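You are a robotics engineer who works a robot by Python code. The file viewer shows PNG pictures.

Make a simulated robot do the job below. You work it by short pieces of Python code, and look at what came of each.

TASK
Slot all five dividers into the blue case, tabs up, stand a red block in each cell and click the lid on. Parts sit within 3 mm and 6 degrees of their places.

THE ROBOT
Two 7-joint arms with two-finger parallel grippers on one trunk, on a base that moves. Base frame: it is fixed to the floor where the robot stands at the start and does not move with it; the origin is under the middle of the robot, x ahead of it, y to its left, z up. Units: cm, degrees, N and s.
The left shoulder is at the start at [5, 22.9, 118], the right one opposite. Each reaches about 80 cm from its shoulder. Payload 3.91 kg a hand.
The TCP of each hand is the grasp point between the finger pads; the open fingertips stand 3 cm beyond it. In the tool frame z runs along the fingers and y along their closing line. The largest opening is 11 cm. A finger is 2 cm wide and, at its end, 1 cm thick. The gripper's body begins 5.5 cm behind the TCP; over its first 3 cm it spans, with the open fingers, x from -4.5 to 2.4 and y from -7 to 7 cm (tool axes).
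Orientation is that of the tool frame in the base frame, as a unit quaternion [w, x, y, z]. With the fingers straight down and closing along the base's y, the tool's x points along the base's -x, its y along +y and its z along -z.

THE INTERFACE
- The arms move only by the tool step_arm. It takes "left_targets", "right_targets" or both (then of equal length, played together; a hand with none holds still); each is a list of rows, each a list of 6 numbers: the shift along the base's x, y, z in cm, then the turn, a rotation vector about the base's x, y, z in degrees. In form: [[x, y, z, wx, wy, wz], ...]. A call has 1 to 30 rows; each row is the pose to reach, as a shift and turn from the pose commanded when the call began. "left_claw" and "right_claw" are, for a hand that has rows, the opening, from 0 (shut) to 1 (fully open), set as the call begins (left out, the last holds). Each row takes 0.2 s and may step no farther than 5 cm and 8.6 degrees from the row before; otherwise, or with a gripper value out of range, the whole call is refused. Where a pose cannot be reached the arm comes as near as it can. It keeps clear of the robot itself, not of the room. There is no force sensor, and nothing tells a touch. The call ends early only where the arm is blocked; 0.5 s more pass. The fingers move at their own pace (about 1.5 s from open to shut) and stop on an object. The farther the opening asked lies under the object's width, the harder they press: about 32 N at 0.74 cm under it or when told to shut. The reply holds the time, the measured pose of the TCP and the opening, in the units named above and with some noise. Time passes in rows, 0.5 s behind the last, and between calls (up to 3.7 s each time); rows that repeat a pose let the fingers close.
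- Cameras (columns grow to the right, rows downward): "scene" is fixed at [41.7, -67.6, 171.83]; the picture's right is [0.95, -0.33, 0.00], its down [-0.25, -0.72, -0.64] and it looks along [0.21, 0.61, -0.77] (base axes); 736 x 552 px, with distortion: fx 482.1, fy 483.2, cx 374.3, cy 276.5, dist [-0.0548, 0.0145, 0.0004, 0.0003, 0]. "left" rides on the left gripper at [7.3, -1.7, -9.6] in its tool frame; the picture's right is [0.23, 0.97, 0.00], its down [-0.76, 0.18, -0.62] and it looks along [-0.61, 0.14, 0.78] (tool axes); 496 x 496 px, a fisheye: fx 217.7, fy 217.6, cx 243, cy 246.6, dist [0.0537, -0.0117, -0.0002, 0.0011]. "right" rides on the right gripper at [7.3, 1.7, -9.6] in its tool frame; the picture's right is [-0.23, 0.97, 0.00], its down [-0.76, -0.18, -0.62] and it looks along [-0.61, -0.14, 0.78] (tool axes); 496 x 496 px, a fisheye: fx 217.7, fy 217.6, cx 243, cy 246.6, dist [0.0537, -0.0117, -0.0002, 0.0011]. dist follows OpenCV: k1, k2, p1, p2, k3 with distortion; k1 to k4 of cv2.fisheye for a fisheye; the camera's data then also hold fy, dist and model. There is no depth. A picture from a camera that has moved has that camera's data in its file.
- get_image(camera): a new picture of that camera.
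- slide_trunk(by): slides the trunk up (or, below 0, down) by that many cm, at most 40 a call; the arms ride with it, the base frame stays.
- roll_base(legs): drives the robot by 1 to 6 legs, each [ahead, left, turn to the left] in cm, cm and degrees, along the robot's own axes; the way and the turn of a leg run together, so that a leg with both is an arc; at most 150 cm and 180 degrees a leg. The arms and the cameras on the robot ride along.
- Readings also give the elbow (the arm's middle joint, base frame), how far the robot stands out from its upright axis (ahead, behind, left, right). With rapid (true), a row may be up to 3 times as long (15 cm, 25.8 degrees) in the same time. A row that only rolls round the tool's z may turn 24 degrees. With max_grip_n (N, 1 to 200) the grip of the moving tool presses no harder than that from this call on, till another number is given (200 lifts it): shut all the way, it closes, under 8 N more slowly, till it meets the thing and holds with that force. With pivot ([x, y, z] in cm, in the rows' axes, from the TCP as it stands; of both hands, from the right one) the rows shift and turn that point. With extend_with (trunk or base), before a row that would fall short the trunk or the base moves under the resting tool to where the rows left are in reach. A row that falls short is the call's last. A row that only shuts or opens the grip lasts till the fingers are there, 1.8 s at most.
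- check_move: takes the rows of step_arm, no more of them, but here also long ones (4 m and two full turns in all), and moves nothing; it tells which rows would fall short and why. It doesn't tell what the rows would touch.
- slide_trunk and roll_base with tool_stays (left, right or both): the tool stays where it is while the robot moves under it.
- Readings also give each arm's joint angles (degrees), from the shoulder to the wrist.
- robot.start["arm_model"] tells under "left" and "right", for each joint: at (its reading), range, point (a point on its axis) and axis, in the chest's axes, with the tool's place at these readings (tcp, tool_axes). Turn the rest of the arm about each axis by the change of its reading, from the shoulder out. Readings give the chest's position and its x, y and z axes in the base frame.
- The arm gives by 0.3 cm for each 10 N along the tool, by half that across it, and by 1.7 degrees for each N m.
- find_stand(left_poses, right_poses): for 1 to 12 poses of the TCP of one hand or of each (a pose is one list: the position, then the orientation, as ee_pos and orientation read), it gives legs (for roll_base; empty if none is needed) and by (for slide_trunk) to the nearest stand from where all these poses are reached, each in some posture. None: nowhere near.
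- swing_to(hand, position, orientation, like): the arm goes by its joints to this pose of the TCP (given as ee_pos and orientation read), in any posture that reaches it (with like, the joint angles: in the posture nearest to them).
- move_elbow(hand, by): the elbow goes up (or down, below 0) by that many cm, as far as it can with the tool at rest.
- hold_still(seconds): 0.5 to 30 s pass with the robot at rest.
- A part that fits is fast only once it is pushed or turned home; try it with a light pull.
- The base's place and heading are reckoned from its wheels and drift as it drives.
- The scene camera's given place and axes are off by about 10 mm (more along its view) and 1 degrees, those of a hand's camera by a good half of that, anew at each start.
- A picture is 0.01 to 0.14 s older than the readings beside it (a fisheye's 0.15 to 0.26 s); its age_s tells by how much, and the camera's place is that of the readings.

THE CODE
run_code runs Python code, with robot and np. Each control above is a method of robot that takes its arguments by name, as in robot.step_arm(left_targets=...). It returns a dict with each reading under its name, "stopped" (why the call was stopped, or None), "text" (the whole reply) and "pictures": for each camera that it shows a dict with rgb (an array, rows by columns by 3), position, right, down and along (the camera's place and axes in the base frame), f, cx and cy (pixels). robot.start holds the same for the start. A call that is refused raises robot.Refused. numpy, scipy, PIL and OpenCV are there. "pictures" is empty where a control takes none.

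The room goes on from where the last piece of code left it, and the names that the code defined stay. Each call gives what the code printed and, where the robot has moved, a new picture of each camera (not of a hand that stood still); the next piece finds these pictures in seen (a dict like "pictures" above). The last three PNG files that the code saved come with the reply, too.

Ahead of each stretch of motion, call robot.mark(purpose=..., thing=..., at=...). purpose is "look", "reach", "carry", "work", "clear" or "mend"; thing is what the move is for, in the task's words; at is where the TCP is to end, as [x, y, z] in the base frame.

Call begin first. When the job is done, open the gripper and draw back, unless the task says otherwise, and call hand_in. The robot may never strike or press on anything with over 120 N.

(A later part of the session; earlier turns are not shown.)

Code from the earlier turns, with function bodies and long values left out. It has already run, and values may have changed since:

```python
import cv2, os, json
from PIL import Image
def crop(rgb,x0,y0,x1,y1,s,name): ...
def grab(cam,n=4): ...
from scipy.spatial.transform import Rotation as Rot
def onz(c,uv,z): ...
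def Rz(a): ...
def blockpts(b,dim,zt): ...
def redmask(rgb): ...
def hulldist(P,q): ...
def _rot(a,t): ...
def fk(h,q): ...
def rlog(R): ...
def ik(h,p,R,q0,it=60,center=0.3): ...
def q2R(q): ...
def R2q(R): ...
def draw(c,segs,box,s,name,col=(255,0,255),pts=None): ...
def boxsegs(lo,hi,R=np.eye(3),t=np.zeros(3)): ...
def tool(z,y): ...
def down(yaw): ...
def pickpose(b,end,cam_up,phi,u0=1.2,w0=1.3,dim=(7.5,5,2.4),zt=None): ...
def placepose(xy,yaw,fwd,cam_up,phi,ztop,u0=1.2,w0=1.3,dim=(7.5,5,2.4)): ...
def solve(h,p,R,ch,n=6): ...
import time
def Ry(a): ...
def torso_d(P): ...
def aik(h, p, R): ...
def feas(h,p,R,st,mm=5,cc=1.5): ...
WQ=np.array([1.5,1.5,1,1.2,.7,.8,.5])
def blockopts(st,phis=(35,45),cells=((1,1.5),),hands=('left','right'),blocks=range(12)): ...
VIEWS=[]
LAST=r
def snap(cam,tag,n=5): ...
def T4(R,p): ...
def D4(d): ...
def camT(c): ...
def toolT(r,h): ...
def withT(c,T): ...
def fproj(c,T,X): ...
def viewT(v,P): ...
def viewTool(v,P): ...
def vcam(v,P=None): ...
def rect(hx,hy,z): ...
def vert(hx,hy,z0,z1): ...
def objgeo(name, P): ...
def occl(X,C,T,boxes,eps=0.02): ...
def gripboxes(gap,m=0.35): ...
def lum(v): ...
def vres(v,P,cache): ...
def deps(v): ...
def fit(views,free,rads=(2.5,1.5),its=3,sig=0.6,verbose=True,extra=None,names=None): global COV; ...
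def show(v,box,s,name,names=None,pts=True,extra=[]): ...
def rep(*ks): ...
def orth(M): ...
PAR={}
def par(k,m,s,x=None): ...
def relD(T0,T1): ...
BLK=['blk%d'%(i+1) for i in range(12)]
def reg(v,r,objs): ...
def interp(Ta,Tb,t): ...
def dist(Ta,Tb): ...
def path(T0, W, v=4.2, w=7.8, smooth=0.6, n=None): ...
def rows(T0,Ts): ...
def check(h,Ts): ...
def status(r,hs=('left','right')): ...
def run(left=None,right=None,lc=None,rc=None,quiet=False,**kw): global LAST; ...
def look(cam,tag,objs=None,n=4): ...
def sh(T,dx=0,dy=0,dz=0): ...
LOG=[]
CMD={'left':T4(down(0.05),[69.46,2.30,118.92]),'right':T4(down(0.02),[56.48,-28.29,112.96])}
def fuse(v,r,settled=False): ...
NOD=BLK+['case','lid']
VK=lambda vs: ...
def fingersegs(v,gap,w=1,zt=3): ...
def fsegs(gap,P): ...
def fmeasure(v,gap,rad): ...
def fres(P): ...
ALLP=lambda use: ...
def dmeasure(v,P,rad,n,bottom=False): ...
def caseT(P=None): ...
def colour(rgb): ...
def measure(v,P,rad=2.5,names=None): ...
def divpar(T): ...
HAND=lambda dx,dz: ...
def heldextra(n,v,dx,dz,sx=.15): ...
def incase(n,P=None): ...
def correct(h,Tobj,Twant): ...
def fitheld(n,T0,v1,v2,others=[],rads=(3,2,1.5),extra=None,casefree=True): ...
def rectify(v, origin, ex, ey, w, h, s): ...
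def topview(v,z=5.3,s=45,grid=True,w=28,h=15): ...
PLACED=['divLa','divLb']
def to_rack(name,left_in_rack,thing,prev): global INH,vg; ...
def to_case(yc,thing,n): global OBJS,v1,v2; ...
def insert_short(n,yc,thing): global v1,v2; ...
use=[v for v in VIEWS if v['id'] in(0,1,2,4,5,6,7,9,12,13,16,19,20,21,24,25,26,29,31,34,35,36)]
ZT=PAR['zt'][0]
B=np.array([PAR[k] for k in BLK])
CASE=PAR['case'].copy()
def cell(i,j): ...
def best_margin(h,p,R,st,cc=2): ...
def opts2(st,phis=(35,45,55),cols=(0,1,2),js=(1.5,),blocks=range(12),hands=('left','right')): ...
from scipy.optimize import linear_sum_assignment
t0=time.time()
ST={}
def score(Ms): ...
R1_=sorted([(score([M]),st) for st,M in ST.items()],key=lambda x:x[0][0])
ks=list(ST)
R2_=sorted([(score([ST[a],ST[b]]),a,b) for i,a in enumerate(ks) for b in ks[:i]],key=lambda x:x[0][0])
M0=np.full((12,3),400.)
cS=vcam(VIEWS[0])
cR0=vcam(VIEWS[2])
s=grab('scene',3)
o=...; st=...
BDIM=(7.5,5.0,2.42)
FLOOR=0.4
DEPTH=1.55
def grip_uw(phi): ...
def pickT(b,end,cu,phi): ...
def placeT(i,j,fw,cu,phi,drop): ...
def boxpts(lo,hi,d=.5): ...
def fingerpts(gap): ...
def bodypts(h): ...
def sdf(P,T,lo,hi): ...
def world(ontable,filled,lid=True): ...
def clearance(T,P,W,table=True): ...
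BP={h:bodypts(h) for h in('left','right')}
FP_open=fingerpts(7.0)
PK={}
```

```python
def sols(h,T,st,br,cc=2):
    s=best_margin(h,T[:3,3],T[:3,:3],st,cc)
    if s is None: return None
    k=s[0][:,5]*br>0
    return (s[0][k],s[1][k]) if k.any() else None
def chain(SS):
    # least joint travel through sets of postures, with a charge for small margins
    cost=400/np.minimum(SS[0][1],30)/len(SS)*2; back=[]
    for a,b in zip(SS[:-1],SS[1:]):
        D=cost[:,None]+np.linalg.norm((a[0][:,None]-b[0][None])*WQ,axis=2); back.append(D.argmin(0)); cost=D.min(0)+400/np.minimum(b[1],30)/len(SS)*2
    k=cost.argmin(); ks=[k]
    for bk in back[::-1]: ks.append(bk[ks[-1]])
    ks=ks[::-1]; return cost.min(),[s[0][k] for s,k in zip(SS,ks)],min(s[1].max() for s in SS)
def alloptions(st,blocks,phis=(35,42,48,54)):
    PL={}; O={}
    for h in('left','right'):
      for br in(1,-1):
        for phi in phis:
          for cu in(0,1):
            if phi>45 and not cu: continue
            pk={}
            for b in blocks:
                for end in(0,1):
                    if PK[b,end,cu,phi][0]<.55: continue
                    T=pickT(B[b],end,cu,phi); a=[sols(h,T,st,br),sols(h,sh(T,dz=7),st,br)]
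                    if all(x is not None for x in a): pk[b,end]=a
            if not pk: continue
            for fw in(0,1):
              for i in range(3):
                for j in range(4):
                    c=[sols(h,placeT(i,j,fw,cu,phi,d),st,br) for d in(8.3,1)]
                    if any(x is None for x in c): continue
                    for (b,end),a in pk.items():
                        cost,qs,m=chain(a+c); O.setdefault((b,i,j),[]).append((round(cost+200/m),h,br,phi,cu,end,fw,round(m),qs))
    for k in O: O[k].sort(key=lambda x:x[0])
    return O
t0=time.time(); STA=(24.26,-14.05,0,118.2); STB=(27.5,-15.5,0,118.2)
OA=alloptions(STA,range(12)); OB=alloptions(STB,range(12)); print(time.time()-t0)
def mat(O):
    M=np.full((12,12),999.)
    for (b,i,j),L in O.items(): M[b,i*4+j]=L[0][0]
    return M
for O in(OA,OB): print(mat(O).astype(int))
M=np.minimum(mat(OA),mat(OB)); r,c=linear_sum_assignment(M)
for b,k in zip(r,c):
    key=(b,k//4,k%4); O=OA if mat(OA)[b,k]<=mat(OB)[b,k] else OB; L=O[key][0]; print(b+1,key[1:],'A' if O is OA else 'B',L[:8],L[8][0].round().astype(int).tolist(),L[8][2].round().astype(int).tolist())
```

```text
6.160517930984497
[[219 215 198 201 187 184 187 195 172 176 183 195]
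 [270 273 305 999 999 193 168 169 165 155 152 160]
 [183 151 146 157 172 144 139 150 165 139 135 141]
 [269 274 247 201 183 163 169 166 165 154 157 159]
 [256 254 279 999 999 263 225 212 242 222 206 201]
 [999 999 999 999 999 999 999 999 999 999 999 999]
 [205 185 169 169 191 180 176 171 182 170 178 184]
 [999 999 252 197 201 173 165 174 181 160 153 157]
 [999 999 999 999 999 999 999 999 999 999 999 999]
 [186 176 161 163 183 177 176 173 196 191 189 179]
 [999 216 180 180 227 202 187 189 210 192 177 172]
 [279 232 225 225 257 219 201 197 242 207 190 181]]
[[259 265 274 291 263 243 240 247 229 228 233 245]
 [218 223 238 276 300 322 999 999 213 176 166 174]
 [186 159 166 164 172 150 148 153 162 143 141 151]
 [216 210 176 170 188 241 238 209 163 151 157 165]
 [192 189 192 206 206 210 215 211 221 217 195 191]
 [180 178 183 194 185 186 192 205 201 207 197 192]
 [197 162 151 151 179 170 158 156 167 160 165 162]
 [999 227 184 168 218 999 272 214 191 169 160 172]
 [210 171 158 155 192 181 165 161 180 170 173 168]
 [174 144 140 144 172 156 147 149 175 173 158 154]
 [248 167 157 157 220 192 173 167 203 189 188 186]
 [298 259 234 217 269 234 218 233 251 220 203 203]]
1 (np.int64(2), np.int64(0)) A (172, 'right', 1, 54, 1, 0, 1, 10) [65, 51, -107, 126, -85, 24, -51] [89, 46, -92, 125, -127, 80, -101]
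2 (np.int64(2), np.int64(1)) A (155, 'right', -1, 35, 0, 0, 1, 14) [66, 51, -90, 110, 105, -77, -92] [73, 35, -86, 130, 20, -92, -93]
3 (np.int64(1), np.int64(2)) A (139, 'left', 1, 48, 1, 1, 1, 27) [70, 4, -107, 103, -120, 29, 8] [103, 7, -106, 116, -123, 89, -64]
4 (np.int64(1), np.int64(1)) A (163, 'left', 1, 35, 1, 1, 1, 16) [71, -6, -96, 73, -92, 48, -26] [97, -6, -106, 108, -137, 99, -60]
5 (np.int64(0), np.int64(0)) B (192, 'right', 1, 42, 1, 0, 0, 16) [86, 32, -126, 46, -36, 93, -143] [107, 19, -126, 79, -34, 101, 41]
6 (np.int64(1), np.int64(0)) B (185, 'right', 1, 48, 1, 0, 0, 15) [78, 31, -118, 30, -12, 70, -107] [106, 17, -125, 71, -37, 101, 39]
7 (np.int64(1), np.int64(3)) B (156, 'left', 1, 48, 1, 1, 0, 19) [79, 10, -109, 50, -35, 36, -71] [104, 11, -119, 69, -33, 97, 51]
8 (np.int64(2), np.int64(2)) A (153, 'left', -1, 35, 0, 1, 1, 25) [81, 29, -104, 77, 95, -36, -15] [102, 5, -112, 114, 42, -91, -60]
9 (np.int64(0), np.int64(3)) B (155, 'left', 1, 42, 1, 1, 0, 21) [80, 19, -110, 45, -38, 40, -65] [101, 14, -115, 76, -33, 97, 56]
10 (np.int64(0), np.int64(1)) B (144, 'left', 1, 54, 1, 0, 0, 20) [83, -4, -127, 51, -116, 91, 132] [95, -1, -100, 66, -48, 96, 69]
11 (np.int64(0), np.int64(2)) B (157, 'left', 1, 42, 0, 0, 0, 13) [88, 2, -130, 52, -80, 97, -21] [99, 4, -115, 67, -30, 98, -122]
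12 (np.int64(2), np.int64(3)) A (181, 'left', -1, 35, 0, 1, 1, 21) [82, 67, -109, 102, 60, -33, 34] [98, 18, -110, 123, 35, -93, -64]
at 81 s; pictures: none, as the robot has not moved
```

```python
import random
CAND={}
for s,O in(('A',OA),('B',OB)):
    for (b,i,j),L in O.items():
        for x in L:
            if x[7]>=11: CAND.setdefault((s,x[1],x[2],b,i,j),[]).append(x)
Q0={h:np.array(LAST[h+'_joint angles']) for h in('left','right')}
def seqcost(seq,brs,detail=False):
    # seq: list of (stand,hand,block,cell); choose options by DP per hand
    tot=0; filled=set(); pick={}
    for s,h,b,c in seq:
        nb=((c[0],c[1]-1) in filled) or((c[0],c[1]+1) in filled); tot+=(12 if c[0]!=1 else 5)*nb; filled.add(c)
    for h in('left','right'):
        prev=[(0,Q0[h],[])]
        for k,(s,hh,b,c) in enumerate(seq):
            if hh!=h: continue
            L=CAND.get((s,h,brs[h],b,*c))
            if not L: tot+=700; continue
            new=[]
            for x in L[:5]:
                d=[p[0]+np.linalg.norm((p[1]-x[8][1])*WQ)*.8 for p in prev]; a=int(np.argmin(d)); new.append((d[a]+x[0],x[8][2],prev[a][2]+[(k,x)]))
            prev=new
        p=min(prev,key=lambda p:p[0]); tot+=p[0]; pick.update(dict(p[2]))
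    return (tot,pick) if detail else tot
def anneal(brs,N=14000,seed=0):
    rnd=random.Random(seed); groups=[('A','right'),('B','right'),('B','left')]
    cells=[(i,j) for i in range(3) for j in range(4)]; rnd.shuffle(cells)
    st=[[0 if b<4 else 1 if b<6 else 2,b,c] for b,c in zip(range(12),cells)]
    mk=lambda st:[(*groups[g],b,c) for g,b,c in sorted(st,key=lambda x:x[0])]
    cur=seqcost(mk(st),brs); best=(cur,mk(st))
    for it in range(N):
        Tm=120*(1-it/N)**2+1; s2=[list(x) for x in st]; a,b=rnd.sample(range(12),2); u=rnd.random()
        if u<.5: s2[a][2],s2[b][2]=s2[b][2],s2[a][2]
        elif u<.8: s2[a],s2[b]=s2[b],s2[a]
        else: s2[a][0]=rnd.randrange(3)
        c=seqcost(mk(s2),brs)
        if c<cur or rnd.random()<np.exp((cur-c)/Tm):
            st,cur=s2,c
            if c<best[0]: best=(c,mk(st))
    return best
t0=time.time(); PLANS={}
for bl,brr in((1,1),(1,-1),(-1,-1)):
    brs={'left':bl,'right':brr}; c,seq=anneal(brs,9000); _,pk=seqcost(seq,brs,True); PLANS[bl,brr]=(seq,pk); print(brs,round(c),time.time()-t0)
    for k,s in enumerate(seq):
        x=pk.get(k); print('  ',s[:2],s[2]+1,s[3],x and (x[0],x[3:8],x[8][0].round().astype(int).tolist(),x[8][2].round().astype(int).tolist()))
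```

```text
{'left': 1, 'right': 1} 3299 13.395438194274902
   ('A', 'right') 2 (1, 3) (175, (35, 1, 0, 1, 19), [84, 49, -113, 110, -65, 65, -97], [102, 4, -111, 121, -140, 93, -59])
   ('A', 'right') 3 (1, 0) (220, (54, 1, 1, 0, 14), [91, 9, -133, 115, -83, 99, -154], [107, 17, -126, 67, -41, 100, 35])
   ('B', 'right') 5 (0, 0) (193, (42, 0, 0, 0, 16), [86, 32, -126, 46, -36, 93, 37], [104, 21, -121, 79, -37, 103, -136])
   ('B', 'right') 6 (1, 1) (186, (48, 1, 0, 0, 16), [78, 31, -118, 30, -12, 70, -107], [105, 8, -124, 67, -33, 100, 42])
   ('B', 'left') 10 (0, 2) (142, (42, 0, 0, 0, 20), [87, 2, -124, 56, -108, 85, -50], [97, 5, -110, 67, -34, 99, -120])
   ('B', 'left') 7 (1, 2) (159, (48, 1, 1, 0, 19), [79, 10, -109, 50, -35, 36, -71], [102, 1, -118, 59, -31, 98, 53])
   ('B', 'left') 11 (0, 1) (167, (42, 0, 0, 0, 13), [88, 2, -130, 52, -80, 97, -21], [95, -6, -109, 54, -33, 102, -119])
   ('B', 'left') 9 (0, 3) (155, (42, 1, 1, 0, 21), [80, 19, -110, 45, -38, 40, -65], [101, 14, -115, 76, -33, 97, 56])
   ('B', 'left') 8 (2, 3) (178, (35, 1, 1, 1, 13), [85, 34, -112, 87, -88, 31, -7], [107, 16, -118, 131, -140, 92, -53])
   ('B', 'left') 12 (2, 2) (205, (35, 1, 1, 1, 21), [85, 73, -114, 108, -123, 32, 35], [102, 6, -112, 121, -137, 95, -56])
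   ('B', 'left') 1 (2, 0) None
   ('B', 'left') 4 (2, 1) (151, (35, 1, 1, 1, 18), [71, -2, -98, 83, -98, 47, -17], [98, -3, -107, 110, -137, 98, -60])
{'left': 1, 'right': -1} 3355 24.929785013198853
   ('A', 'right') 2 (2, 2) (152, (35, 0, 0, 1, 21), [72, 51, -98, 110, 108, -73, -94], [85, 22, -98, 123, 26, -94, -80])
   ('B', 'right') 6 (0, 0) (186, (42, 0, 0, 0, 14), [74, 35, -95, 36, 138, -69, -95], [104, 21, -121, 79, 143, -103, 44])
   ('B', 'right') 5 (0, 1) (193, (42, 1, 0, 0, 14), [86, 32, -126, 46, 144, -93, 37], [101, 14, -115, 74, 144, -103, -130])
   ('B', 'right') 1 (1, 0) None
   ('B', 'left') 7 (1, 3) (157, (54, 1, 1, 0, 23), [73, 13, -100, 50, -36, 37, -77], [104, 14, -115, 75, -41, 94, 55])
   ('B', 'left') 8 (2, 3) (178, (35, 1, 1, 1, 13), [85, 34, -112, 87, -88, 31, -7], [107, 16, -118, 131, -140, 92, -53])
   ('B', 'left') 12 (1, 1) (234, (42, 1, 1, 1, 18), [82, 75, -114, 109, -138, 25, 47], [101, -4, -105, 114, -127, 97, -57])
   ('B', 'left') 4 (2, 0) (163, (35, 1, 1, 1, 11), [65, -2, -91, 83, -105, 54, -19], [86, -10, -98, 98, -146, 104, -71])
   ('B', 'left') 3 (2, 1) (143, (42, 1, 1, 1, 21), [67, 3, -105, 109, -127, 42, 14], [97, 0, -103, 109, -131, 95, -64])
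   ('B', 'left') 10 (0, 3) (144, (42, 0, 0, 0, 21), [87, 2, -124, 56, -108, 85, -50], [101, 14, -115, 76, -33, 97, -124])
   ('B', 'left') 9 (1, 2) (166, (48, 1, 1, 0, 19), [79, 21, -111, 46, -27, 37, -75], [102, 1, -118, 59, -31, 98, 53])
   ('B', 'left') 11 (0, 2) (157, (42, 0, 0, 0, 13), [88, 2, -130, 52, -80, 97, -21], [99, 4, -115, 67, -30, 98, -122])
{'left': -1, 'right': -1} 3475 37.19041299819946
   ('A', 'right') 2 (2, 2) (152, (35, 0, 0, 1, 21), [72, 51, -98, 110, 108, -73, -94], [85, 22, -98, 123, 26, -94, -80])
   ('A', 'right') 4 (1, 2) (173, (35, 1, 1, 1, 14), [95, 27, -126, 106, 85, -92, 0], [93, 19, -107, 130, 31, -96, 112])
   ('A', 'right') 3 (1, 0) (213, (54, 1, 1, 0, 14), [91, 9, -133, 115, 97, -99, 26], [107, 17, -126, 67, 139, -100, -145])
   ('B', 'right') 6 (0, 0) (186, (42, 0, 0, 0, 14), [74, 35, -95, 36, 138, -69, -95], [104, 21, -121, 79, 143, -103, 44])
   ('B', 'right') 1 (2, 0) None
   ('B', 'right') 5 (2, 3) (191, (35, 1, 0, 1, 22), [85, 38, -116, 57, 130, -88, 46], [96, 3, -107, 117, 37, -95, 116])
   ('B', 'left') 12 (0, 3) (220, (48, 1, 1, 0, 20), [79, 77, -114, 110, 22, -20, -116], [97, 18, -106, 81, 137, -97, -117])
   ('B', 'left') 9 (0, 2) (162, (42, 0, 1, 0, 16), [77, 20, -100, 45, 129, -42, -61], [97, 5, -110, 67, 146, -99, 60])
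   ('B', 'left') 8 (2, 1) (169, (35, 0, 1, 1, 18), [82, 35, -106, 87, 88, -34, -7], [98, -3, -107, 110, 43, -98, -60])
   ('B', 'left') 10 (1, 1) (156, (54, 1, 0, 0, 16), [83, -4, -127, 51, 64, -91, -48], [95, -6, -104, 52, 134, -100, -119])
   ('B', 'left') 7 (1, 3) (166, (42, 0, 1, 0, 12), [80, 9, -108, 50, 134, -40, -61], [101, 9, -119, 63, 149, -103, 49])
   ('B', 'left') 11 (0, 1) (167, (42, 1, 0, 0, 13), [88, 2, -130, 52, 100, -97, -21], [95, -6, -109, 54, 147, -102, -119])
at 81 s; pictures: none, as the robot has not moved
```

```python
for st in[(24.26,-14.05,0,118.2),(24.26,-14.05,0,123),(24.26,-14.05,0,127),(27.5,-15.5,0,123),(27.5,-15.5,0,127),(28.5,-15.5,0,125)]:
    O=alloptions(st,range(12)); print(st)
    for br in(1,):
        M=np.full((12,12),999.); MM=np.zeros((12,12))
        for (b,i,j),L in O.items():
            L=[x for x in L if x[2]==br]
            if L: M[b,i*4+j]=L[0][0]; MM[b,i*4+j]=L[0][7]
        r,c=linear_sum_assignment(M); print('  ',M[r,c].sum(),M[r,c].astype(int).tolist(),MM[r,c].astype(int).tolist())
    for key in[(0,2,0),(0,1,2),(0,2,2)]:
        for x in O.get(key,[])[:2]: print('     ',key,x[:8],[q.round().astype(int).tolist() for q in x[8][:3]])
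```

```text
(24.26, -14.05, 0, 118.2)
   3733.0 [172, 175, 144, 154, 208, 999, 169, 156, 999, 176, 180, 201] [10, 19, 21, 17, 19, 0, 19, 21, 0, 13, 12, 21]
      (0, 2, 0) (172, 'right', 1, 54, 1, 0, 1, 10) [[65, 51, -107, 126, -85, 24, -51], [69, 55, -99, 134, -85, 32, -40], [89, 46, -92, 125, -127, 80, -101]]
      (0, 2, 0) (172, 'right', -1, 54, 1, 0, 1, 10) [[65, 51, -107, 126, 95, -24, 129], [69, 55, -99, 134, 95, -32, 140], [89, 46, -92, 125, 53, -80, 79]]
      (0, 1, 2) (187, 'right', 1, 54, 1, 0, 1, 10) [[71, 50, -115, 126, -81, 20, -52], [77, 54, -108, 134, -83, 27, -41], [97, 22, -99, 123, -124, 87, -79]]
      (0, 1, 2) (187, 'right', -1, 54, 1, 0, 1, 10) [[71, 50, -115, 126, 99, -20, 128], [77, 54, -108, 134, 97, -27, 139], [97, 22, -99, 123, 56, -87, 101]]
      (0, 2, 2) (183, 'right', 1, 54, 1, 0, 1, 10) [[77, 48, -122, 126, -77, 15, -55], [84, 52, -115, 134, -79, 23, -43], [101, 21, -104, 115, -121, 79, -83]]
      (0, 2, 2) (183, 'right', -1, 54, 1, 0, 1, 10) [[77, 48, -122, 126, 103, -15, 125], [84, 52, -115, 134, 101, -23, 137], [101, 21, -104, 115, 59, -79, 97]]
(24.26, -14.05, 0, 123)
   4649.0 [157, 188, 145, 165, 240, 999, 999, 175, 999, 190, 189, 203] [15, 15, 19, 14, 7, 0, 0, 17, 0, 12, 22, 17]
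      (0, 2, 0) (154, 'right', -1, 54, 1, 0, 1, 15) [[51, 50, -99, 118, 94, -27, 121], [54, 54, -91, 129, 90, -34, 134], [70, 45, -80, 124, 41, -84, 74]]
      (0, 2, 0) (156, 'right', -1, 48, 1, 0, 1, 13) [[53, 48, -99, 121, 80, -31, 137], [56, 52, -91, 131, 81, -40, 146], [73, 46, -87, 127, 34, -81, 81]]
      (0, 1, 2) (170, 'right', -1, 54, 1, 0, 1, 15) [[57, 49, -107, 118, 98, -23, 120], [61, 53, -100, 129, 92, -30, 133], [81, 23, -94, 122, 43, -92, 96]]
      (0, 1, 2) (171, 'right', -1, 48, 1, 0, 1, 13) [[65, 46, -113, 121, 82, -23, 140], [70, 50, -107, 131, 83, -31, 148], [83, 22, -99, 124, 37, -92, 101]]
      (0, 2, 2) (166, 'right', -1, 48, 1, 0, 1, 13) [[65, 46, -113, 121, 82, -23, 140], [70, 50, -107, 131, 83, -31, 148], [84, 22, -98, 117, 38, -87, 96]]
      (0, 2, 2) (166, 'right', -1, 54, 1, 0, 1, 15) [[63, 47, -114, 118, 103, -18, 118], [68, 52, -108, 129, 95, -25, 133], [86, 22, -97, 114, 46, -84, 93]]
(24.26, -14.05, 0, 127)
   6298.0 [161, 203, 149, 181, 999, 999, 999, 184, 999, 999, 206, 219] [15, 10, 17, 12, 0, 0, 0, 13, 0, 0, 19, 14]
      (0, 2, 0) (144, 'right', -1, 48, 1, 0, 1, 19) [[42, 47, -92, 114, 80, -33, 129], [44, 50, -84, 125, 78, -42, 139], [61, 45, -82, 124, 25, -80, 77]]
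      (0, 2, 0) (145, 'right', -1, 42, 0, 0, 1, 17) [[38, 45, -85, 117, 68, -43, -41], [39, 47, -78, 127, 70, -52, -34], [51, 45, -76, 126, 14, -80, -105]]
      (0, 1, 2) (160, 'right', -1, 35, 0, 0, 1, 15) [[23, 39, -68, 119, 57, -62, -39], [25, 39, -61, 129, 60, -72, -32], [38, 21, -75, 123, -11, -96, -108]]
      (0, 1, 2) (160, 'right', -1, 35, 1, 0, 1, 15) [[23, 39, -68, 119, 57, -62, 141], [25, 39, -61, 129, 60, -72, 148], [38, 21, -75, 123, -11, -96, 72]]
      (0, 2, 2) (155, 'right', -1, 42, 0, 0, 1, 17) [[61, 42, -112, 117, 70, -27, -30], [65, 47, -106, 127, 72, -35, -25], [75, 22, -101, 116, 22, -87, -81]]
      (0, 2, 2) (156, 'right', -1, 35, 0, 0, 1, 15) [[56, 41, -106, 119, 61, -39, -22], [61, 44, -99, 129, 65, -48, -18], [72, 22, -103, 117, 11, -89, -79]]
(27.5, -15.5, 0, 123)
   2098.0 [177, 189, 150, 159, 203, 193, 165, 168, 167, 153, 158, 216] [11, 15, 20, 15, 13, 12, 21, 17, 22, 17, 16, 16]
      (0, 2, 0) (175, 'right', -1, 54, 1, 0, 1, 11) [[54, 48, -108, 122, 80, -21, 136], [58, 52, -101, 133, 77, -29, 147], [74, 44, -87, 129, 41, -86, 83]]
      (0, 2, 0) (177, 'right', 1, 54, 1, 0, 1, 11) [[66, 44, -121, 122, -101, 12, -38], [72, 49, -115, 133, -104, 20, -27], [93, 42, -106, 129, -135, 77, -87]]
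      (0, 1, 2) (188, 'right', -1, 54, 1, 0, 1, 11) [[66, 44, -121, 122, 79, -12, 142], [72, 49, -115, 133, 76, -20, 153], [88, 17, -101, 125, 47, -91, 107]]
      (0, 1, 2) (189, 'right', 1, 54, 1, 0, 1, 11) [[71, 42, -127, 122, -104, 8, -32], [78, 47, -122, 133, -106, 15, -23], [97, 15, -109, 125, -129, 85, -67]]
      (0, 2, 2) (182, 'right', -1, 54, 1, 0, 1, 11) [[66, 44, -121, 122, 79, -12, 142], [72, 49, -115, 133, 76, -20, 153], [89, 18, -101, 118, 48, -86, 101]]
      (0, 2, 2) (183, 'right', 1, 54, 1, 0, 1, 11) [[71, 42, -127, 122, -104, 8, -32], [78, 47, -122, 133, -106, 15, -23], [97, 16, -109, 118, -128, 80, -73]]
(27.5, -15.5, 0, 127)
   3808.0 [174, 203, 151, 170, 199, 999, 176, 172, 999, 168, 167, 230] [13, 12, 24, 13, 14, 0, 23, 19, 0, 15, 17, 12]
      (0, 2, 0) (157, 'right', -1, 54, 1, 0, 1, 17) [[37, 47, -93, 115, 83, -28, 123], [38, 51, -85, 127, 77, -36, 136], [56, 42, -76, 127, 30, -88, 75]]
      (0, 2, 0) (159, 'right', -1, 48, 1, 0, 1, 14) [[39, 45, -93, 118, 68, -33, 139], [41, 49, -86, 130, 67, -42, 148], [59, 44, -83, 129, 22, -85, 81]]
      (0, 1, 2) (173, 'right', -1, 54, 1, 0, 1, 17) [[54, 44, -113, 115, 88, -15, 126], [59, 49, -108, 127, 77, -22, 143], [78, 18, -100, 123, 37, -93, 103]]
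      (0, 1, 2) (174, 'right', -1, 48, 1, 0, 1, 14) [[51, 44, -107, 118, 67, -25, 146], [54, 48, -101, 130, 67, -33, 154], [75, 18, -102, 124, 28, -97, 105]]
      (0, 2, 2) (168, 'right', -1, 42, 0, 0, 1, 12) [[63, 39, -119, 121, 52, -25, -11], [68, 43, -113, 132, 58, -33, -9], [82, 16, -109, 119, 26, -90, -70]]
      (0, 2, 2) (168, 'right', -1, 48, 1, 0, 1, 14) [[51, 44, -107, 118, 67, -25, 146], [54, 48, -101, 130, 67, -33, 154], [76, 19, -100, 118, 30, -91, 100]]
(28.5, -15.5, 0, 125)
   2116.0 [179, 197, 153, 166, 198, 188, 165, 165, 168, 153, 157, 227] [12, 13, 19, 13, 15, 15, 22, 20, 19, 18, 17, 14]
      (0, 2, 0) (172, 'right', -1, 54, 1, 0, 1, 12) [[45, 48, -100, 120, 78, -24, 132], [47, 52, -93, 132, 74, -32, 144], [65, 43, -81, 130, 35, -89, 80]]
      (0, 2, 0) (179, 'right', 1, 54, 1, 0, 1, 12) [[62, 43, -121, 120, -105, 11, -37], [67, 48, -116, 132, -110, 19, -26], [89, 42, -107, 130, -139, 77, -85]]
      (0, 1, 2) (185, 'right', -1, 54, 1, 0, 1, 12) [[62, 43, -121, 120, 75, -11, 143], [67, 48, -116, 132, 70, -19, 154], [85, 17, -103, 125, 43, -92, 108]]
      (0, 1, 2) (188, 'right', 1, 54, 1, 0, 1, 12) [[62, 43, -121, 120, -105, 11, -37], [67, 48, -116, 132, -110, 19, -26], [89, 16, -106, 125, -135, 89, -68]]
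      (0, 2, 2) (178, 'right', -1, 54, 1, 0, 1, 12) [[62, 43, -121, 120, 75, -11, 143], [67, 48, -116, 132, 70, -19, 154], [86, 18, -102, 119, 44, -87, 103]]
      (0, 2, 2) (182, 'right', 1, 54, 1, 0, 1, 12) [[67, 41, -126, 120, -111, 7, -29], [73, 46, -122, 132, -114, 14, -20], [94, 16, -110, 119, -132, 81, -71]]
at 81 s; pictures: none, as the robot has not moved
```

```python
CAND={}
for s,O in(('A',OA),('B',OB)):
    for (b,i,j),L in O.items():
        for x in L:
            if x[7]>=9 and x[2]==1: CAND.setdefault((s,x[1],x[2],b,i,j),[]).append(x)
for s,h,bs in(('A','right',range(6)),('B','right',range(6)),('A','left',range(12)),('B','left',range(12))):
    print(s,h)
    for b in bs: print('  ',b+1,[CAND[s,h,1,b,i,j][0][0] if (s,h,1,b,i,j) in CAND else 0 for i in range(3) for j in range(4)])
def anneal(brs,N=14000,seed=0):
    rnd=random.Random(seed); groups=[('A','right'),('B','right'),('B','left')]
    cells=[(i,j) for i in range(3) for j in range(4)]; rnd.shuffle(cells)
    st=[[0 if b<5 else 1 if b<6 else 2,b,c] for b,c in zip(range(12),cells)]
    mk=lambda st:[(*groups[g],b,c) for g,b,c in sorted(st,key=lambda x:x[0])]
    cur=seqcost(mk(st),brs); best=(cur,mk(st))
    for it in range(N):
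        Tm=100*(1-it/N)**2+1; s2=[list(x) for x in st]; a,b=rnd.sample(range(12),2); u=rnd.random()
        if u<.55: s2[a][2],s2[b][2]=s2[b][2],s2[a][2]
        elif u<.9: s2[a],s2[b]=s2[b],s2[a]
        elif s2[a][1]<5: s2[a][0]=rnd.randrange(2)
        c=seqcost(mk(s2),brs)
        if c<cur or rnd.random()<np.exp((cur-c)/Tm):
            st,cur=s2,c
            if c<best[0]: best=(c,mk(st))
    return best
brs={'left':1,'right':1}
for sd_ in(0,1):
    c,seq=anneal(brs,14000,sd_); _,pk=seqcost(seq,brs,True); PLANS[sd_]=(seq,pk); print(round(c))
    for k,s in enumerate(seq):
        x=pk.get(k); print('  ',s[:2],s[2]+1,s[3],x and (x[0],x[3:8],x[8][0].round().astype(int).tolist(),x[8][2].round().astype(int).tolist()))
```

```text
A right
   1 [219, 225, 198, 201, 187, 184, 187, 195, 172, 176, 183, 195]
   2 [0, 0, 0, 0, 0, 0, 183, 175, 0, 0, 174, 171]
   3 [213, 214, 171, 157, 198, 174, 156, 151, 173, 158, 150, 149]
   4 [278, 281, 279, 280, 240, 253, 237, 234, 224, 226, 226, 230]
   5 [0, 0, 0, 0, 0, 0, 236, 215, 0, 0, 223, 208]
   6 [0, 0, 0, 0, 0, 0, 0, 0, 0, 0, 0, 0]
B right
   1 [0, 0, 0, 0, 0, 0, 0, 0, 0, 0, 0, 0]
   2 [218, 223, 238, 276, 0, 0, 0, 0, 0, 203, 178, 179]
   3 [207, 207, 210, 221, 210, 187, 160, 153, 185, 164, 152, 151]
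   4 [241, 246, 255, 271, 254, 241, 238, 245, 213, 217, 226, 238]
   5 [192, 189, 192, 206, 206, 210, 218, 211, 221, 227, 207, 195]
   6 [180, 178, 183, 194, 185, 186, 192, 205, 201, 207, 200, 194]
A left
   1 [0, 0, 0, 243, 206, 187, 192, 212, 195, 181, 188, 207]
   2 [0, 0, 0, 0, 0, 0, 0, 0, 0, 0, 0, 0]
   3 [183, 151, 146, 163, 172, 144, 139, 150, 165, 139, 135, 141]
   4 [0, 0, 0, 201, 183, 163, 169, 191, 169, 154, 162, 182]
   5 [0, 0, 0, 0, 0, 0, 0, 0, 0, 0, 0, 0]
   6 [0, 0, 0, 0, 0, 0, 0, 0, 0, 0, 0, 0]
   7 [205, 185, 169, 169, 191, 180, 176, 171, 182, 170, 178, 184]
   8 [0, 0, 0, 197, 204, 173, 165, 178, 189, 163, 156, 166]
   9 [0, 0, 0, 0, 0, 0, 0, 0, 0, 0, 0, 0]
   10 [240, 176, 161, 163, 215, 203, 178, 173, 201, 191, 200, 190]
   11 [0, 216, 180, 180, 229, 202, 187, 190, 214, 193, 179, 176]
   12 [279, 232, 225, 229, 257, 219, 201, 198, 247, 210, 194, 187]
B left
   1 [0, 0, 0, 0, 0, 0, 0, 0, 0, 0, 0, 0]
   2 [0, 0, 0, 0, 0, 0, 0, 0, 0, 0, 0, 0]
   3 [186, 159, 166, 164, 172, 150, 148, 169, 163, 143, 141, 154]
   4 [0, 210, 176, 170, 188, 0, 0, 209, 163, 151, 157, 186]
   5 [0, 0, 0, 0, 0, 0, 0, 0, 0, 0, 0, 0]
   6 [0, 0, 0, 0, 0, 0, 0, 0, 0, 0, 0, 0]
   7 [197, 162, 151, 151, 179, 170, 158, 156, 167, 160, 165, 162]
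   8 [0, 227, 184, 168, 218, 0, 0, 214, 193, 169, 162, 178]
   9 [210, 171, 158, 155, 192, 181, 165, 161, 180, 170, 173, 168]
   10 [228, 144, 140, 144, 209, 156, 147, 149, 190, 182, 158, 154]
   11 [277, 167, 157, 157, 220, 192, 173, 167, 203, 189, 189, 186]
   12 [298, 264, 234, 217, 269, 234, 218, 233, 252, 220, 205, 207]
2853
   ('A', 'right') 4 (2, 1) (226, (42, 1, 0, 1, 15), [37, 84, -65, 107, -57, 47, -82], [87, 35, -96, 127, -145, 87, -87])
   ('A', 'right') 1 (2, 0) (172, (54, 1, 0, 1, 10), [65, 51, -107, 126, -85, 24, -51], [89, 46, -92, 125, -127, 80, -101])
   ('A', 'right') 2 (1, 3) (175, (35, 1, 0, 1, 19), [84, 49, -113, 110, -65, 65, -97], [102, 4, -111, 121, -140, 93, -59])
   ('B', 'right') 3 (2, 3) (151, (54, 1, 1, 1, 15), [88, 6, -132, 118, -82, 99, -147], [100, 7, -101, 111, -120, 85, -76])
   ('B', 'right') 6 (1, 0) (185, (48, 1, 0, 0, 15), [78, 31, -118, 30, -12, 70, -107], [106, 17, -125, 71, -37, 101, 39])
   ('B', 'right') 5 (0, 0) (193, (42, 0, 0, 0, 16), [86, 32, -126, 46, -36, 93, 37], [104, 21, -121, 79, -37, 103, -136])
   ('B', 'left') 10 (0, 2) (142, (42, 0, 0, 0, 20), [87, 2, -124, 56, -108, 85, -50], [97, 5, -110, 67, -34, 99, -120])
   ('B', 'left') 9 (1, 2) (166, (48, 1, 1, 0, 19), [79, 21, -111, 46, -27, 37, -75], [102, 1, -118, 59, -31, 98, 53])
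   ('B', 'left') 11 (0, 1) (167, (42, 0, 0, 0, 13), [88, 2, -130, 52, -80, 97, -21], [95, -6, -109, 54, -33, 102, -119])
   ('B', 'left') 7 (0, 3) (151, (42, 1, 1, 0, 21), [80, 9, -108, 50, -46, 40, -61], [101, 14, -115, 76, -33, 97, 56])
   ('B', 'left') 8 (2, 2) (162, (35, 1, 1, 1, 21), [85, 34, -112, 87, -88, 31, -7], [106, 5, -115, 121, -135, 92, -52])
   ('B', 'left') 12 (1, 1) (234, (42, 1, 1, 1, 18), [82, 75, -114, 109, -138, 25, 47], [101, -4, -105, 114, -127, 97, -57])
2853
   ('A', 'right') 4 (2, 1) (226, (42, 1, 0, 1, 15), [37, 84, -65, 107, -57, 47, -82], [87, 35, -96, 127, -145, 87, -87])
   ('A', 'right') 1 (2, 0) (172, (54, 1, 0, 1, 10), [65, 51, -107, 126, -85, 24, -51], [89, 46, -92, 125, -127, 80, -101])
   ('A', 'right') 2 (1, 3) (175, (35, 1, 0, 1, 19), [84, 49, -113, 110, -65, 65, -97], [102, 4, -111, 121, -140, 93, -59])
   ('B', 'right') 3 (2, 3) (151, (54, 1, 1, 1, 15), [88, 6, -132, 118, -82, 99, -147], [100, 7, -101, 111, -120, 85, -76])
   ('B', 'right') 6 (1, 0) (185, (48, 1, 0, 0, 15), [78, 31, -118, 30, -12, 70, -107], [106, 17, -125, 71, -37, 101, 39])
   ('B', 'right') 5 (0, 0) (193, (42, 0, 0, 0, 16), [86, 32, -126, 46, -36, 93, 37], [104, 21, -121, 79, -37, 103, -136])
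   ('B', 'left') 10 (0, 2) (142, (42, 0, 0, 0, 20), [87, 2, -124, 56, -108, 85, -50], [97, 5, -110, 67, -34, 99, -120])
   ('B', 'left') 9 (1, 2) (166, (48, 1, 1, 0, 19), [79, 21, -111, 46, -27, 37, -75], [102, 1, -118, 59, -31, 98, 53])
   ('B', 'left') 11 (0, 1) (167, (42, 0, 0, 0, 13), [88, 2, -130, 52, -80, 97, -21], [95, -6, -109, 54, -33, 102, -119])
   ('B', 'left') 7 (0, 3) (151, (42, 1, 1, 0, 21), [80, 9, -108, 50, -46, 40, -61], [101, 14, -115, 76, -33, 97, 56])
   ('B', 'left') 8 (2, 2) (162, (35, 1, 1, 1, 21), [85, 34, -112, 87, -88, 31, -7], [106, 5, -115, 121, -135, 92, -52])
   ('B', 'left') 12 (1, 1) (234, (42, 1, 1, 1, 18), [82, 75, -114, 109, -138, 25, 47], [101, -4, -105, 114, -127, 97, -57])
at 81 s; pictures: none, as the robot has not moved
```

```python
open('blk.py','w').write('''
BASE={}
if '_objgeo0' not in globals(): _objgeo0=objgeo
def objgeo(name,P):
    if name in BASE:
        l,w,t=P['bdim']; lo,hi=[-l/2,-w/2,-t/2],[l/2,w/2,t/2]
        return BASE[name]@D4(P[name]),np.array(boxsegs(lo,hi)),'s'*12,[(lo,hi)]
    return _objgeo0(name,P)
def blockT(b): return T4(Rz(b[2]),[b[0],b[1],ZT+BDIM[2]/2])
BLKP=boxpts([-3.75,-2.5,-1.21],[3.75,2.5,1.21],.8)
def chestpose():
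    a=np.array(LAST['chest axes']); c=LAST['chest position']; return (c[0],c[1],np.degrees(np.arctan2(a[0][1],a[0][0])),c[2])
def fkw(h,q,st):
    p,R,_,_=fk(h,q); Rb=Rz(st[2]); return T4(Rb@R,Rb@p+[st[0],st[1],st[3]])
def track(h,Ts,st,q0):
    SS=[(np.array([q0]),np.array([30.]))]
    for T in Ts:
        s=best_margin(h,T[:3,3],T[:3,:3],st,1.0)
        if s is None: return 1e4,None,0
        SS.append(s)
    cost=np.zeros(1); back=[]
    for a,b in zip(SS[:-1],SS[1:]):
        d=np.linalg.norm((a[0][:,None]-b[0][None])*WQ,axis=2); D=cost[:,None]+d+d*d/60; back.append(D.argmin(0)); cost=D.min(0)+500/np.minimum(b[1],25)/len(SS)
    ks=[cost.argmin()]
    for bk in back[::-1]: ks.append(bk[ks[-1]])
    ks=ks[::-1]; m=min(s[1][k] for s,k in zip(SS,ks)); return cost.min()+100/m,[s[0][k] for s,k in zip(SS,ks)][1:],m
def transit(h,Ta,Tb,qa,qb,pts,W,st,mg=1.3,N=12):
    out=[]; ts=np.linspace(0,1,N+1); Ja,Jb=fkw(h,qa,st),fkw(h,qb,st)
    for mode in('slerp','jrot','half','joint'):
        Ts=[]
        for t in ts:
            T=interp(Ta,Tb,t); J=fkw(h,qa+(qb-qa)*t,st)
            if mode!='slerp':
                e=(1-t)*rlog(Ta[:3,:3]@Ja[:3,:3].T)+t*rlog(Tb[:3,:3]@Jb[:3,:3].T); T[:3,:3]=Rot.from_rotvec(e).as_matrix()@J[:3,:3]
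            if mode in('half','joint'):
                pj=J[:3,3]+(1-t)*(Ta[:3,3]-Ja[:3,3])+t*(Tb[:3,3]-Jb[:3,3]); f=.5 if mode=='half' else 1; T[:2,3]+=f*(pj[:2]-T[:2,3])
            Ts.append(T)
        need=np.zeros(N+1)
        for k in range(1,N):
            while clearance(sh(Ts[k],dz=need[k]),pts,W)[0]<mg and need[k]<15: need[k]+=.7
        env=np.array([max(need[a]+(need[b]-need[a])*(k-a)/max(b-a,1) for a in range(k+1) for b in range(k,N+1)) for k in range(N+1)])
        Ts=[sh(T,dz=e) for T,e in zip(Ts,env)]; c,qs,m=track(h,Ts[1:],st,qa)
        rot=sum(dist(a,b)[1] for a,b in zip(Ts[:-1],Ts[1:])); out.append((c+rot*.3+env.max()*2+(0 if mode=='slerp' else 5),mode,round(m),round(rot),round(env.max(),1),Ts[1:],qs))
    out.sort(key=lambda x:x[0]); return out
def posture(h,T,st,near):
    s=best_margin(h,T[:3,3],T[:3,:3],st,1.0); k=np.argmin(np.linalg.norm((s[0]-near)*WQ,axis=1)*.5+500/np.minimum(s[1],25)); return s[0][k]
def mindrop(h,i,j,fw,cu,phi,W,gap=6.0):
    P=np.vstack([fingerpts(gap),fingerpts(5.0),BP[h]])
    for d in np.arange(.15,4,.05):
        if clearance(placeT(i,j,fw,cu,phi,d),P,W)[0]>=.27: return round(d,2)
def plan_block(h,b,c,phi,cu,end,fw,qs,start=None,q0=None,pre=[]):
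    st=chestpose(); T0=CMD[h] if start is None else start; q0=np.array(LAST[h+'_joint angles']) if q0 is None else q0
    Tp=pickT(B[b],end,cu,phi); inh=np.linalg.inv(Tp)@blockT(B[b]); Wd=world(ONTABLE,FILLED); Wo=world([k for k in ONTABLE if k!=b],FILLED)
    app=sh(Tp,dz=3.6); lift=sh(Tp,dz=3.2); hov=placeT(*c,fw,cu,phi,7.5); top=sh(hov,dz=1.4)
    qa=posture(h,app,st,qs[0]); qb=posture(h,top,st,qs[2])
    r1=transit(h,T0,app,q0,qa,np.vstack([FP_open[::3],BP[h][::2]]),Wd,st,1.2)
    held=np.vstack([BLKP@inh[:3,:3].T+inh[:3,3],fingerpts(5)[::3],BP[h][::2]])
    r2=transit(h,lift,top,qa,qb,held,Wo,st,1.3)
    drop=mindrop(h,*c,fw,cu,phi,Wo)
    print('block',b+1,c,'pick clear',clearance(Tp,np.vstack([BP[h]]),Wo),clearance(Tp,FP_open,Wo,False),'drop',drop)
    print('  reach',[(round(x[0]),)+x[1:5] for x in r1]); print('  carry',[(round(x[0]),)+x[1:5] for x in r2])
    return dict(h=h,b=b,c=c,phi=phi,cu=cu,end=end,fw=fw,Tp=Tp,inh=inh,app=app,lift=lift,hov=hov,top=top,r1=r1,r2=r2,drop=drop,pre=pre,Wo=Wo,Wd=Wd,held=held)
def precheck(p,k1=0,k2=0):
    h=p['h']; Ts=[x[0] if isinstance(x,tuple) else x for x in p['pre']]+p['r1'][k1][5][1::2]+[p['Tp'],p['lift']]+p['r2'][k2][5]+[p['hov'],sh(p['hov'],dz=p['drop']-7.5)]
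    t=check(h,Ts); print('  check',len(Ts),t); return 'every row' in t
''')
exec(open('blk.py').read())
ONTABLE=list(range(12)); FILLED=[]
seq,pk=PLANS[0]
def planned(k,**kw):
    s=seq[k]; x=pk[k]; return plan_block(s[1],s[2],s[3],x[3],x[4],x[5],x[6],x[8],**kw)
t0=time.time(); p=planned(0); print(time.time()-t0)
Lwait=T4(tool([0,-np.sin(np.radians(45)),-np.cos(np.radians(45))],[-1,0,0]),[70,10,100]); print(Lwait)
print(check('left',[sh(CMD['left'],dz=7),Lwait])); print(posture('left',Lwait,chestpose(),np.array(LAST['left_joint angles'])))
precheck(p)
for h in('left','right'):
    e=np.array([l[2][h][:3,3]-l[1][h][:3,3] for l in LOG]); print(h,np.median(e,0))
print([np.round(viewTool(v,PAR)[:3,3]-CMD['right'][:3,3],2) for v in use if v['cam']=='right' and v['id']>8])
```

```text
block 4 (2, 1) pick clear (np.float64(5.304014464416582), 'table') (np.float64(3.3496836307854867), 'blk5') drop 0.15
  reach [(381, 'slerp', 25, 20, np.float64(0.0)), (678, 'jrot', 30, 21, np.float64(0.0)), (680, 'half', 30, 21, np.float64(0.0)), (682, 'joint', 30, 21, np.float64(0.0))]
  carry [(268, 'jrot', 14, 134, np.float64(2.8)), (286, 'half', 11, 134, np.float64(2.8)), (289, 'joint', 16, 134, np.float64(2.1)), (301, 'slerp', 14, 129, np.float64(4.2))]
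1.794518232345581
[[  0.    -1.     0.    70.  ]
 [ -0.71   0.    -0.71  10.  ]
 [  0.71   0.    -0.71 100.  ]
 [  0.     0.     0.     1.  ]]
every row is in reach
[ 85.95  67.2  -93.34  97.21 -49.67  64.04 -72.55]
  check 22 right hand would fall short: row 15, 16, 17, 18, 19, 20, 21, 22 (row 15: the arm would meet the other arm; short by 1.9 cm and 10.0 degrees; another posture of the arm reaches the last pose; with extend_with the robot looks for a place from which the rows are in reach)
left [ 0.1  -0.01  0.14]
right [0.07 0.   0.15]
[array([ 0.15, -0.05,  0.07]), array([ 0.14, -0.02,  0.08]), array([ 0.15, -0.03,  0.1 ]), array([ 0.14, -0.02,  0.09]), array([ 0.15, -0.02,  0.09])]
at 81 s; pictures: scene
```

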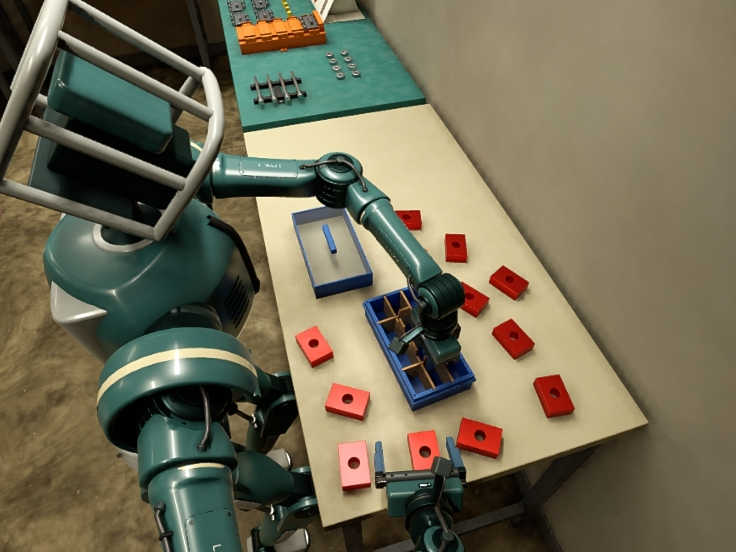

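```python
CMD['left']=sh(CMD['left'],.1,0,.12); CMD['right']=sh(CMD['right'],.13,-.02,.1)
p=planned(0)
A=CMD['left']
robot.mark(purpose='clear',thing='third short divider',at=Lwait[:3,3].round(1).tolist())
run(left=[sh(A,dz=.3),sh(A,dz=.5)],lc=0.2,quiet=True)
robot.mark(purpose='reach',thing='red block',at=p['Tp'][:3,3].round(1).tolist())
pl_=path(CMD['left'],[(sh(A,dz=5),2),(sh(A,dz=8.5,dy=1.5),3),Lwait]); pr_=path(CMD['right'],[(p['app'],1.5),(p['Tp'],1.0)],w=4,n=len(pl_))
print(len(pl_))
run(left=pl_,right=pr_,rc=7/11)
print(precheck(dict(p,r1=[(0,0,0,0,0,[])])))
OBJS=BLK+['case','lid']+PLACED
v=look('right','pick4'); vl=look('left','wait')
fit([v,vl],VK([v,vl]),rads=(3,2,1.5),its=2,names=NOD); rep(*VK([v,vl]))
M=np.linalg.inv(p['inh'])@np.linalg.inv(viewTool(v,PAR))@blockT(B[3]); print(M[:3,3],np.degrees(rlog(M[:3,:3])))
show(v,(100,20,420,330),3,'a.png',NOD)
```

```text
block 4 (2, 1) pick clear (np.float64(5.304014464416582), 'table') (np.float64(3.3496836307854867), 'blk5') drop 0.15
  reach [(459, 'slerp', 25, 20, np.float64(0.0)), (667, 'jrot', 30, 21, np.float64(0.0)), (674, 'half', 30, 21, np.float64(0.0)), (676, 'joint', 30, 21, np.float64(0.0))]
  carry [(268, 'jrot', 14, 134, np.float64(2.8)), (286, 'half', 11, 134, np.float64(2.8)), (289, 'joint', 16, 134, np.float64(2.1)), (301, 'slerp', 14, 129, np.float64(4.2))]
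18
left t 85.9 pos [ 70.11  10.11 100.13] err [0.11 0.11 0.13] [-0.08  0.06  0.15] gap 2.24 q [69, 66, -73, 97, -57, 69, -69] chest 118.73
right t 85.9 pos [ 60.52 -45.36  86.96] err [ 0.04  0.09 -0.07] [ 0.16  0.04 -0.05] gap 7.03 q [57, 84, -89, 107, -54, 45, -84] chest 118.73
  check 16 every row is in reach
True
views [(38, 'r', 596, 0.19), (39, 'l', 709, 0.21)]
v38 [0.13, -0.03, -0.1, 0.07, 0.08, 0.04] +- [0.01, 0.01, 0.01, 0.03, 0.03, 0.02]
v39 [-0.01, 0.11, 0.02, -0.03, 0.01, -0.02] +- [0.01, 0.01, 0.01, 0.03, 0.03, 0.02]
[-0.09  0.01 -0.02] [0.04 0.21 0.08]
at 86 s; pictures: scene, right, left, a.png
```

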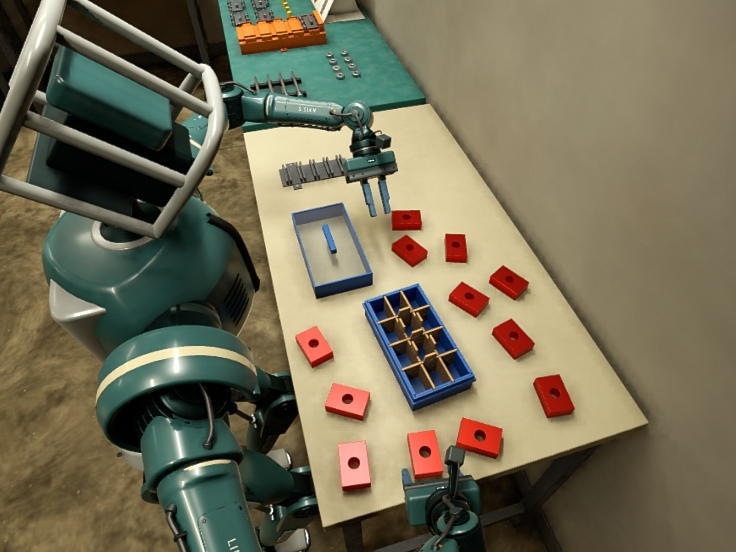

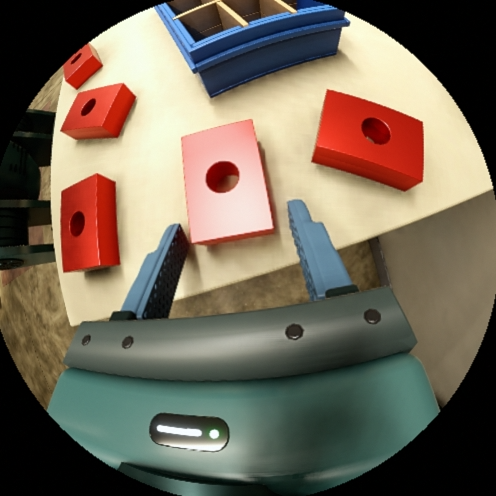

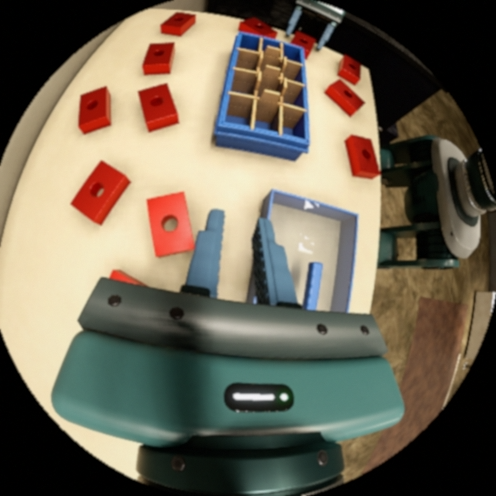

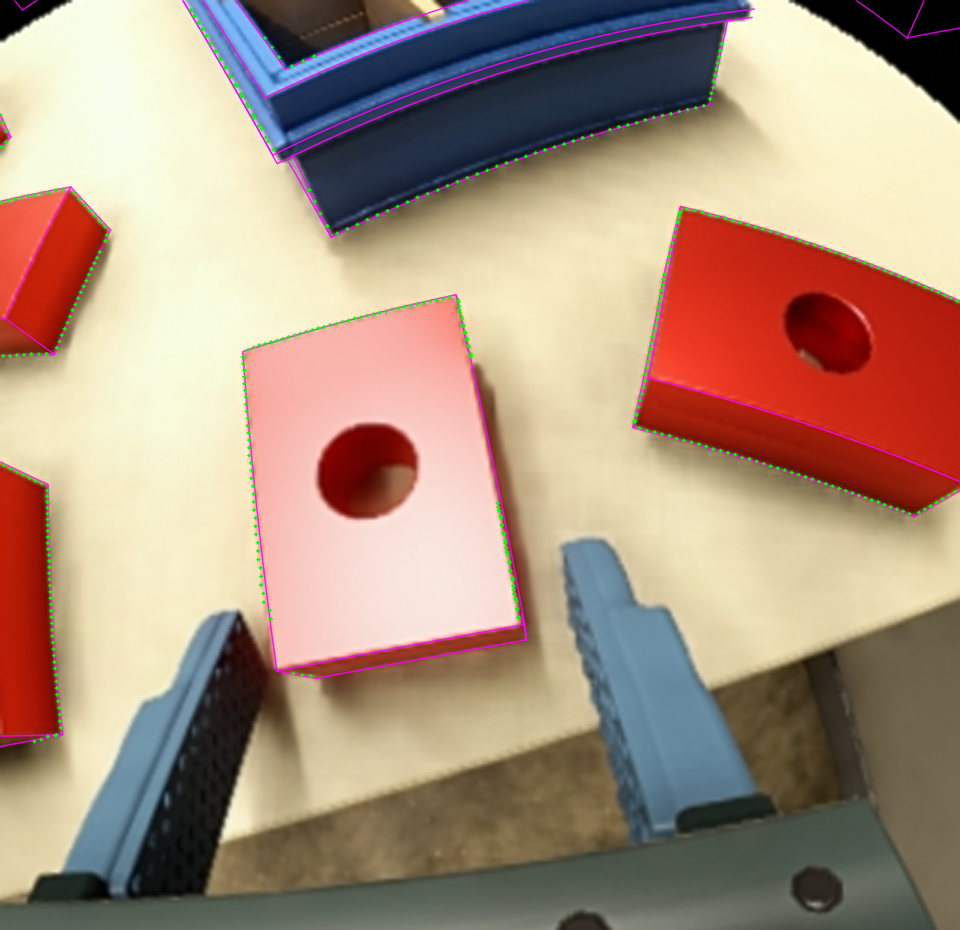

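```python
run(right=[CMD['right']],rc=0)
v0=look('right','held4')
robot.mark(purpose='carry',thing='red block',at=sh(p['hov'],dz=p['drop']-7.5)[:3,3].round(1).tolist())
run(right=path(CMD['right'],[(p['lift'],1.4)]))
v=look('right','lift4')
im=np.hstack([v0['rgb'][90:290,140:330],v['rgb'][90:290,140:330]]); Image.fromarray(cv2.resize(im,None,fx=4,fy=4,interpolation=cv2.INTER_CUBIC)).save('a.png')
```

```text
right t 87.1 pos [ 60.52 -45.35  86.96] err [ 0.04  0.1  -0.07] [ 0.16  0.04 -0.05] gap 4.96 q [57, 84, -89, 107, -54, 45, -84] chest 118.73
right t 88.2 pos [ 60.52 -45.34  90.1 ] err [ 0.04  0.11 -0.13] [-0.11 -0.04 -0.01] gap 4.96 q [60, 87, -86, 110, -55, 48, -80] chest 118.73
at 88 s; pictures: scene, right, a.png
```

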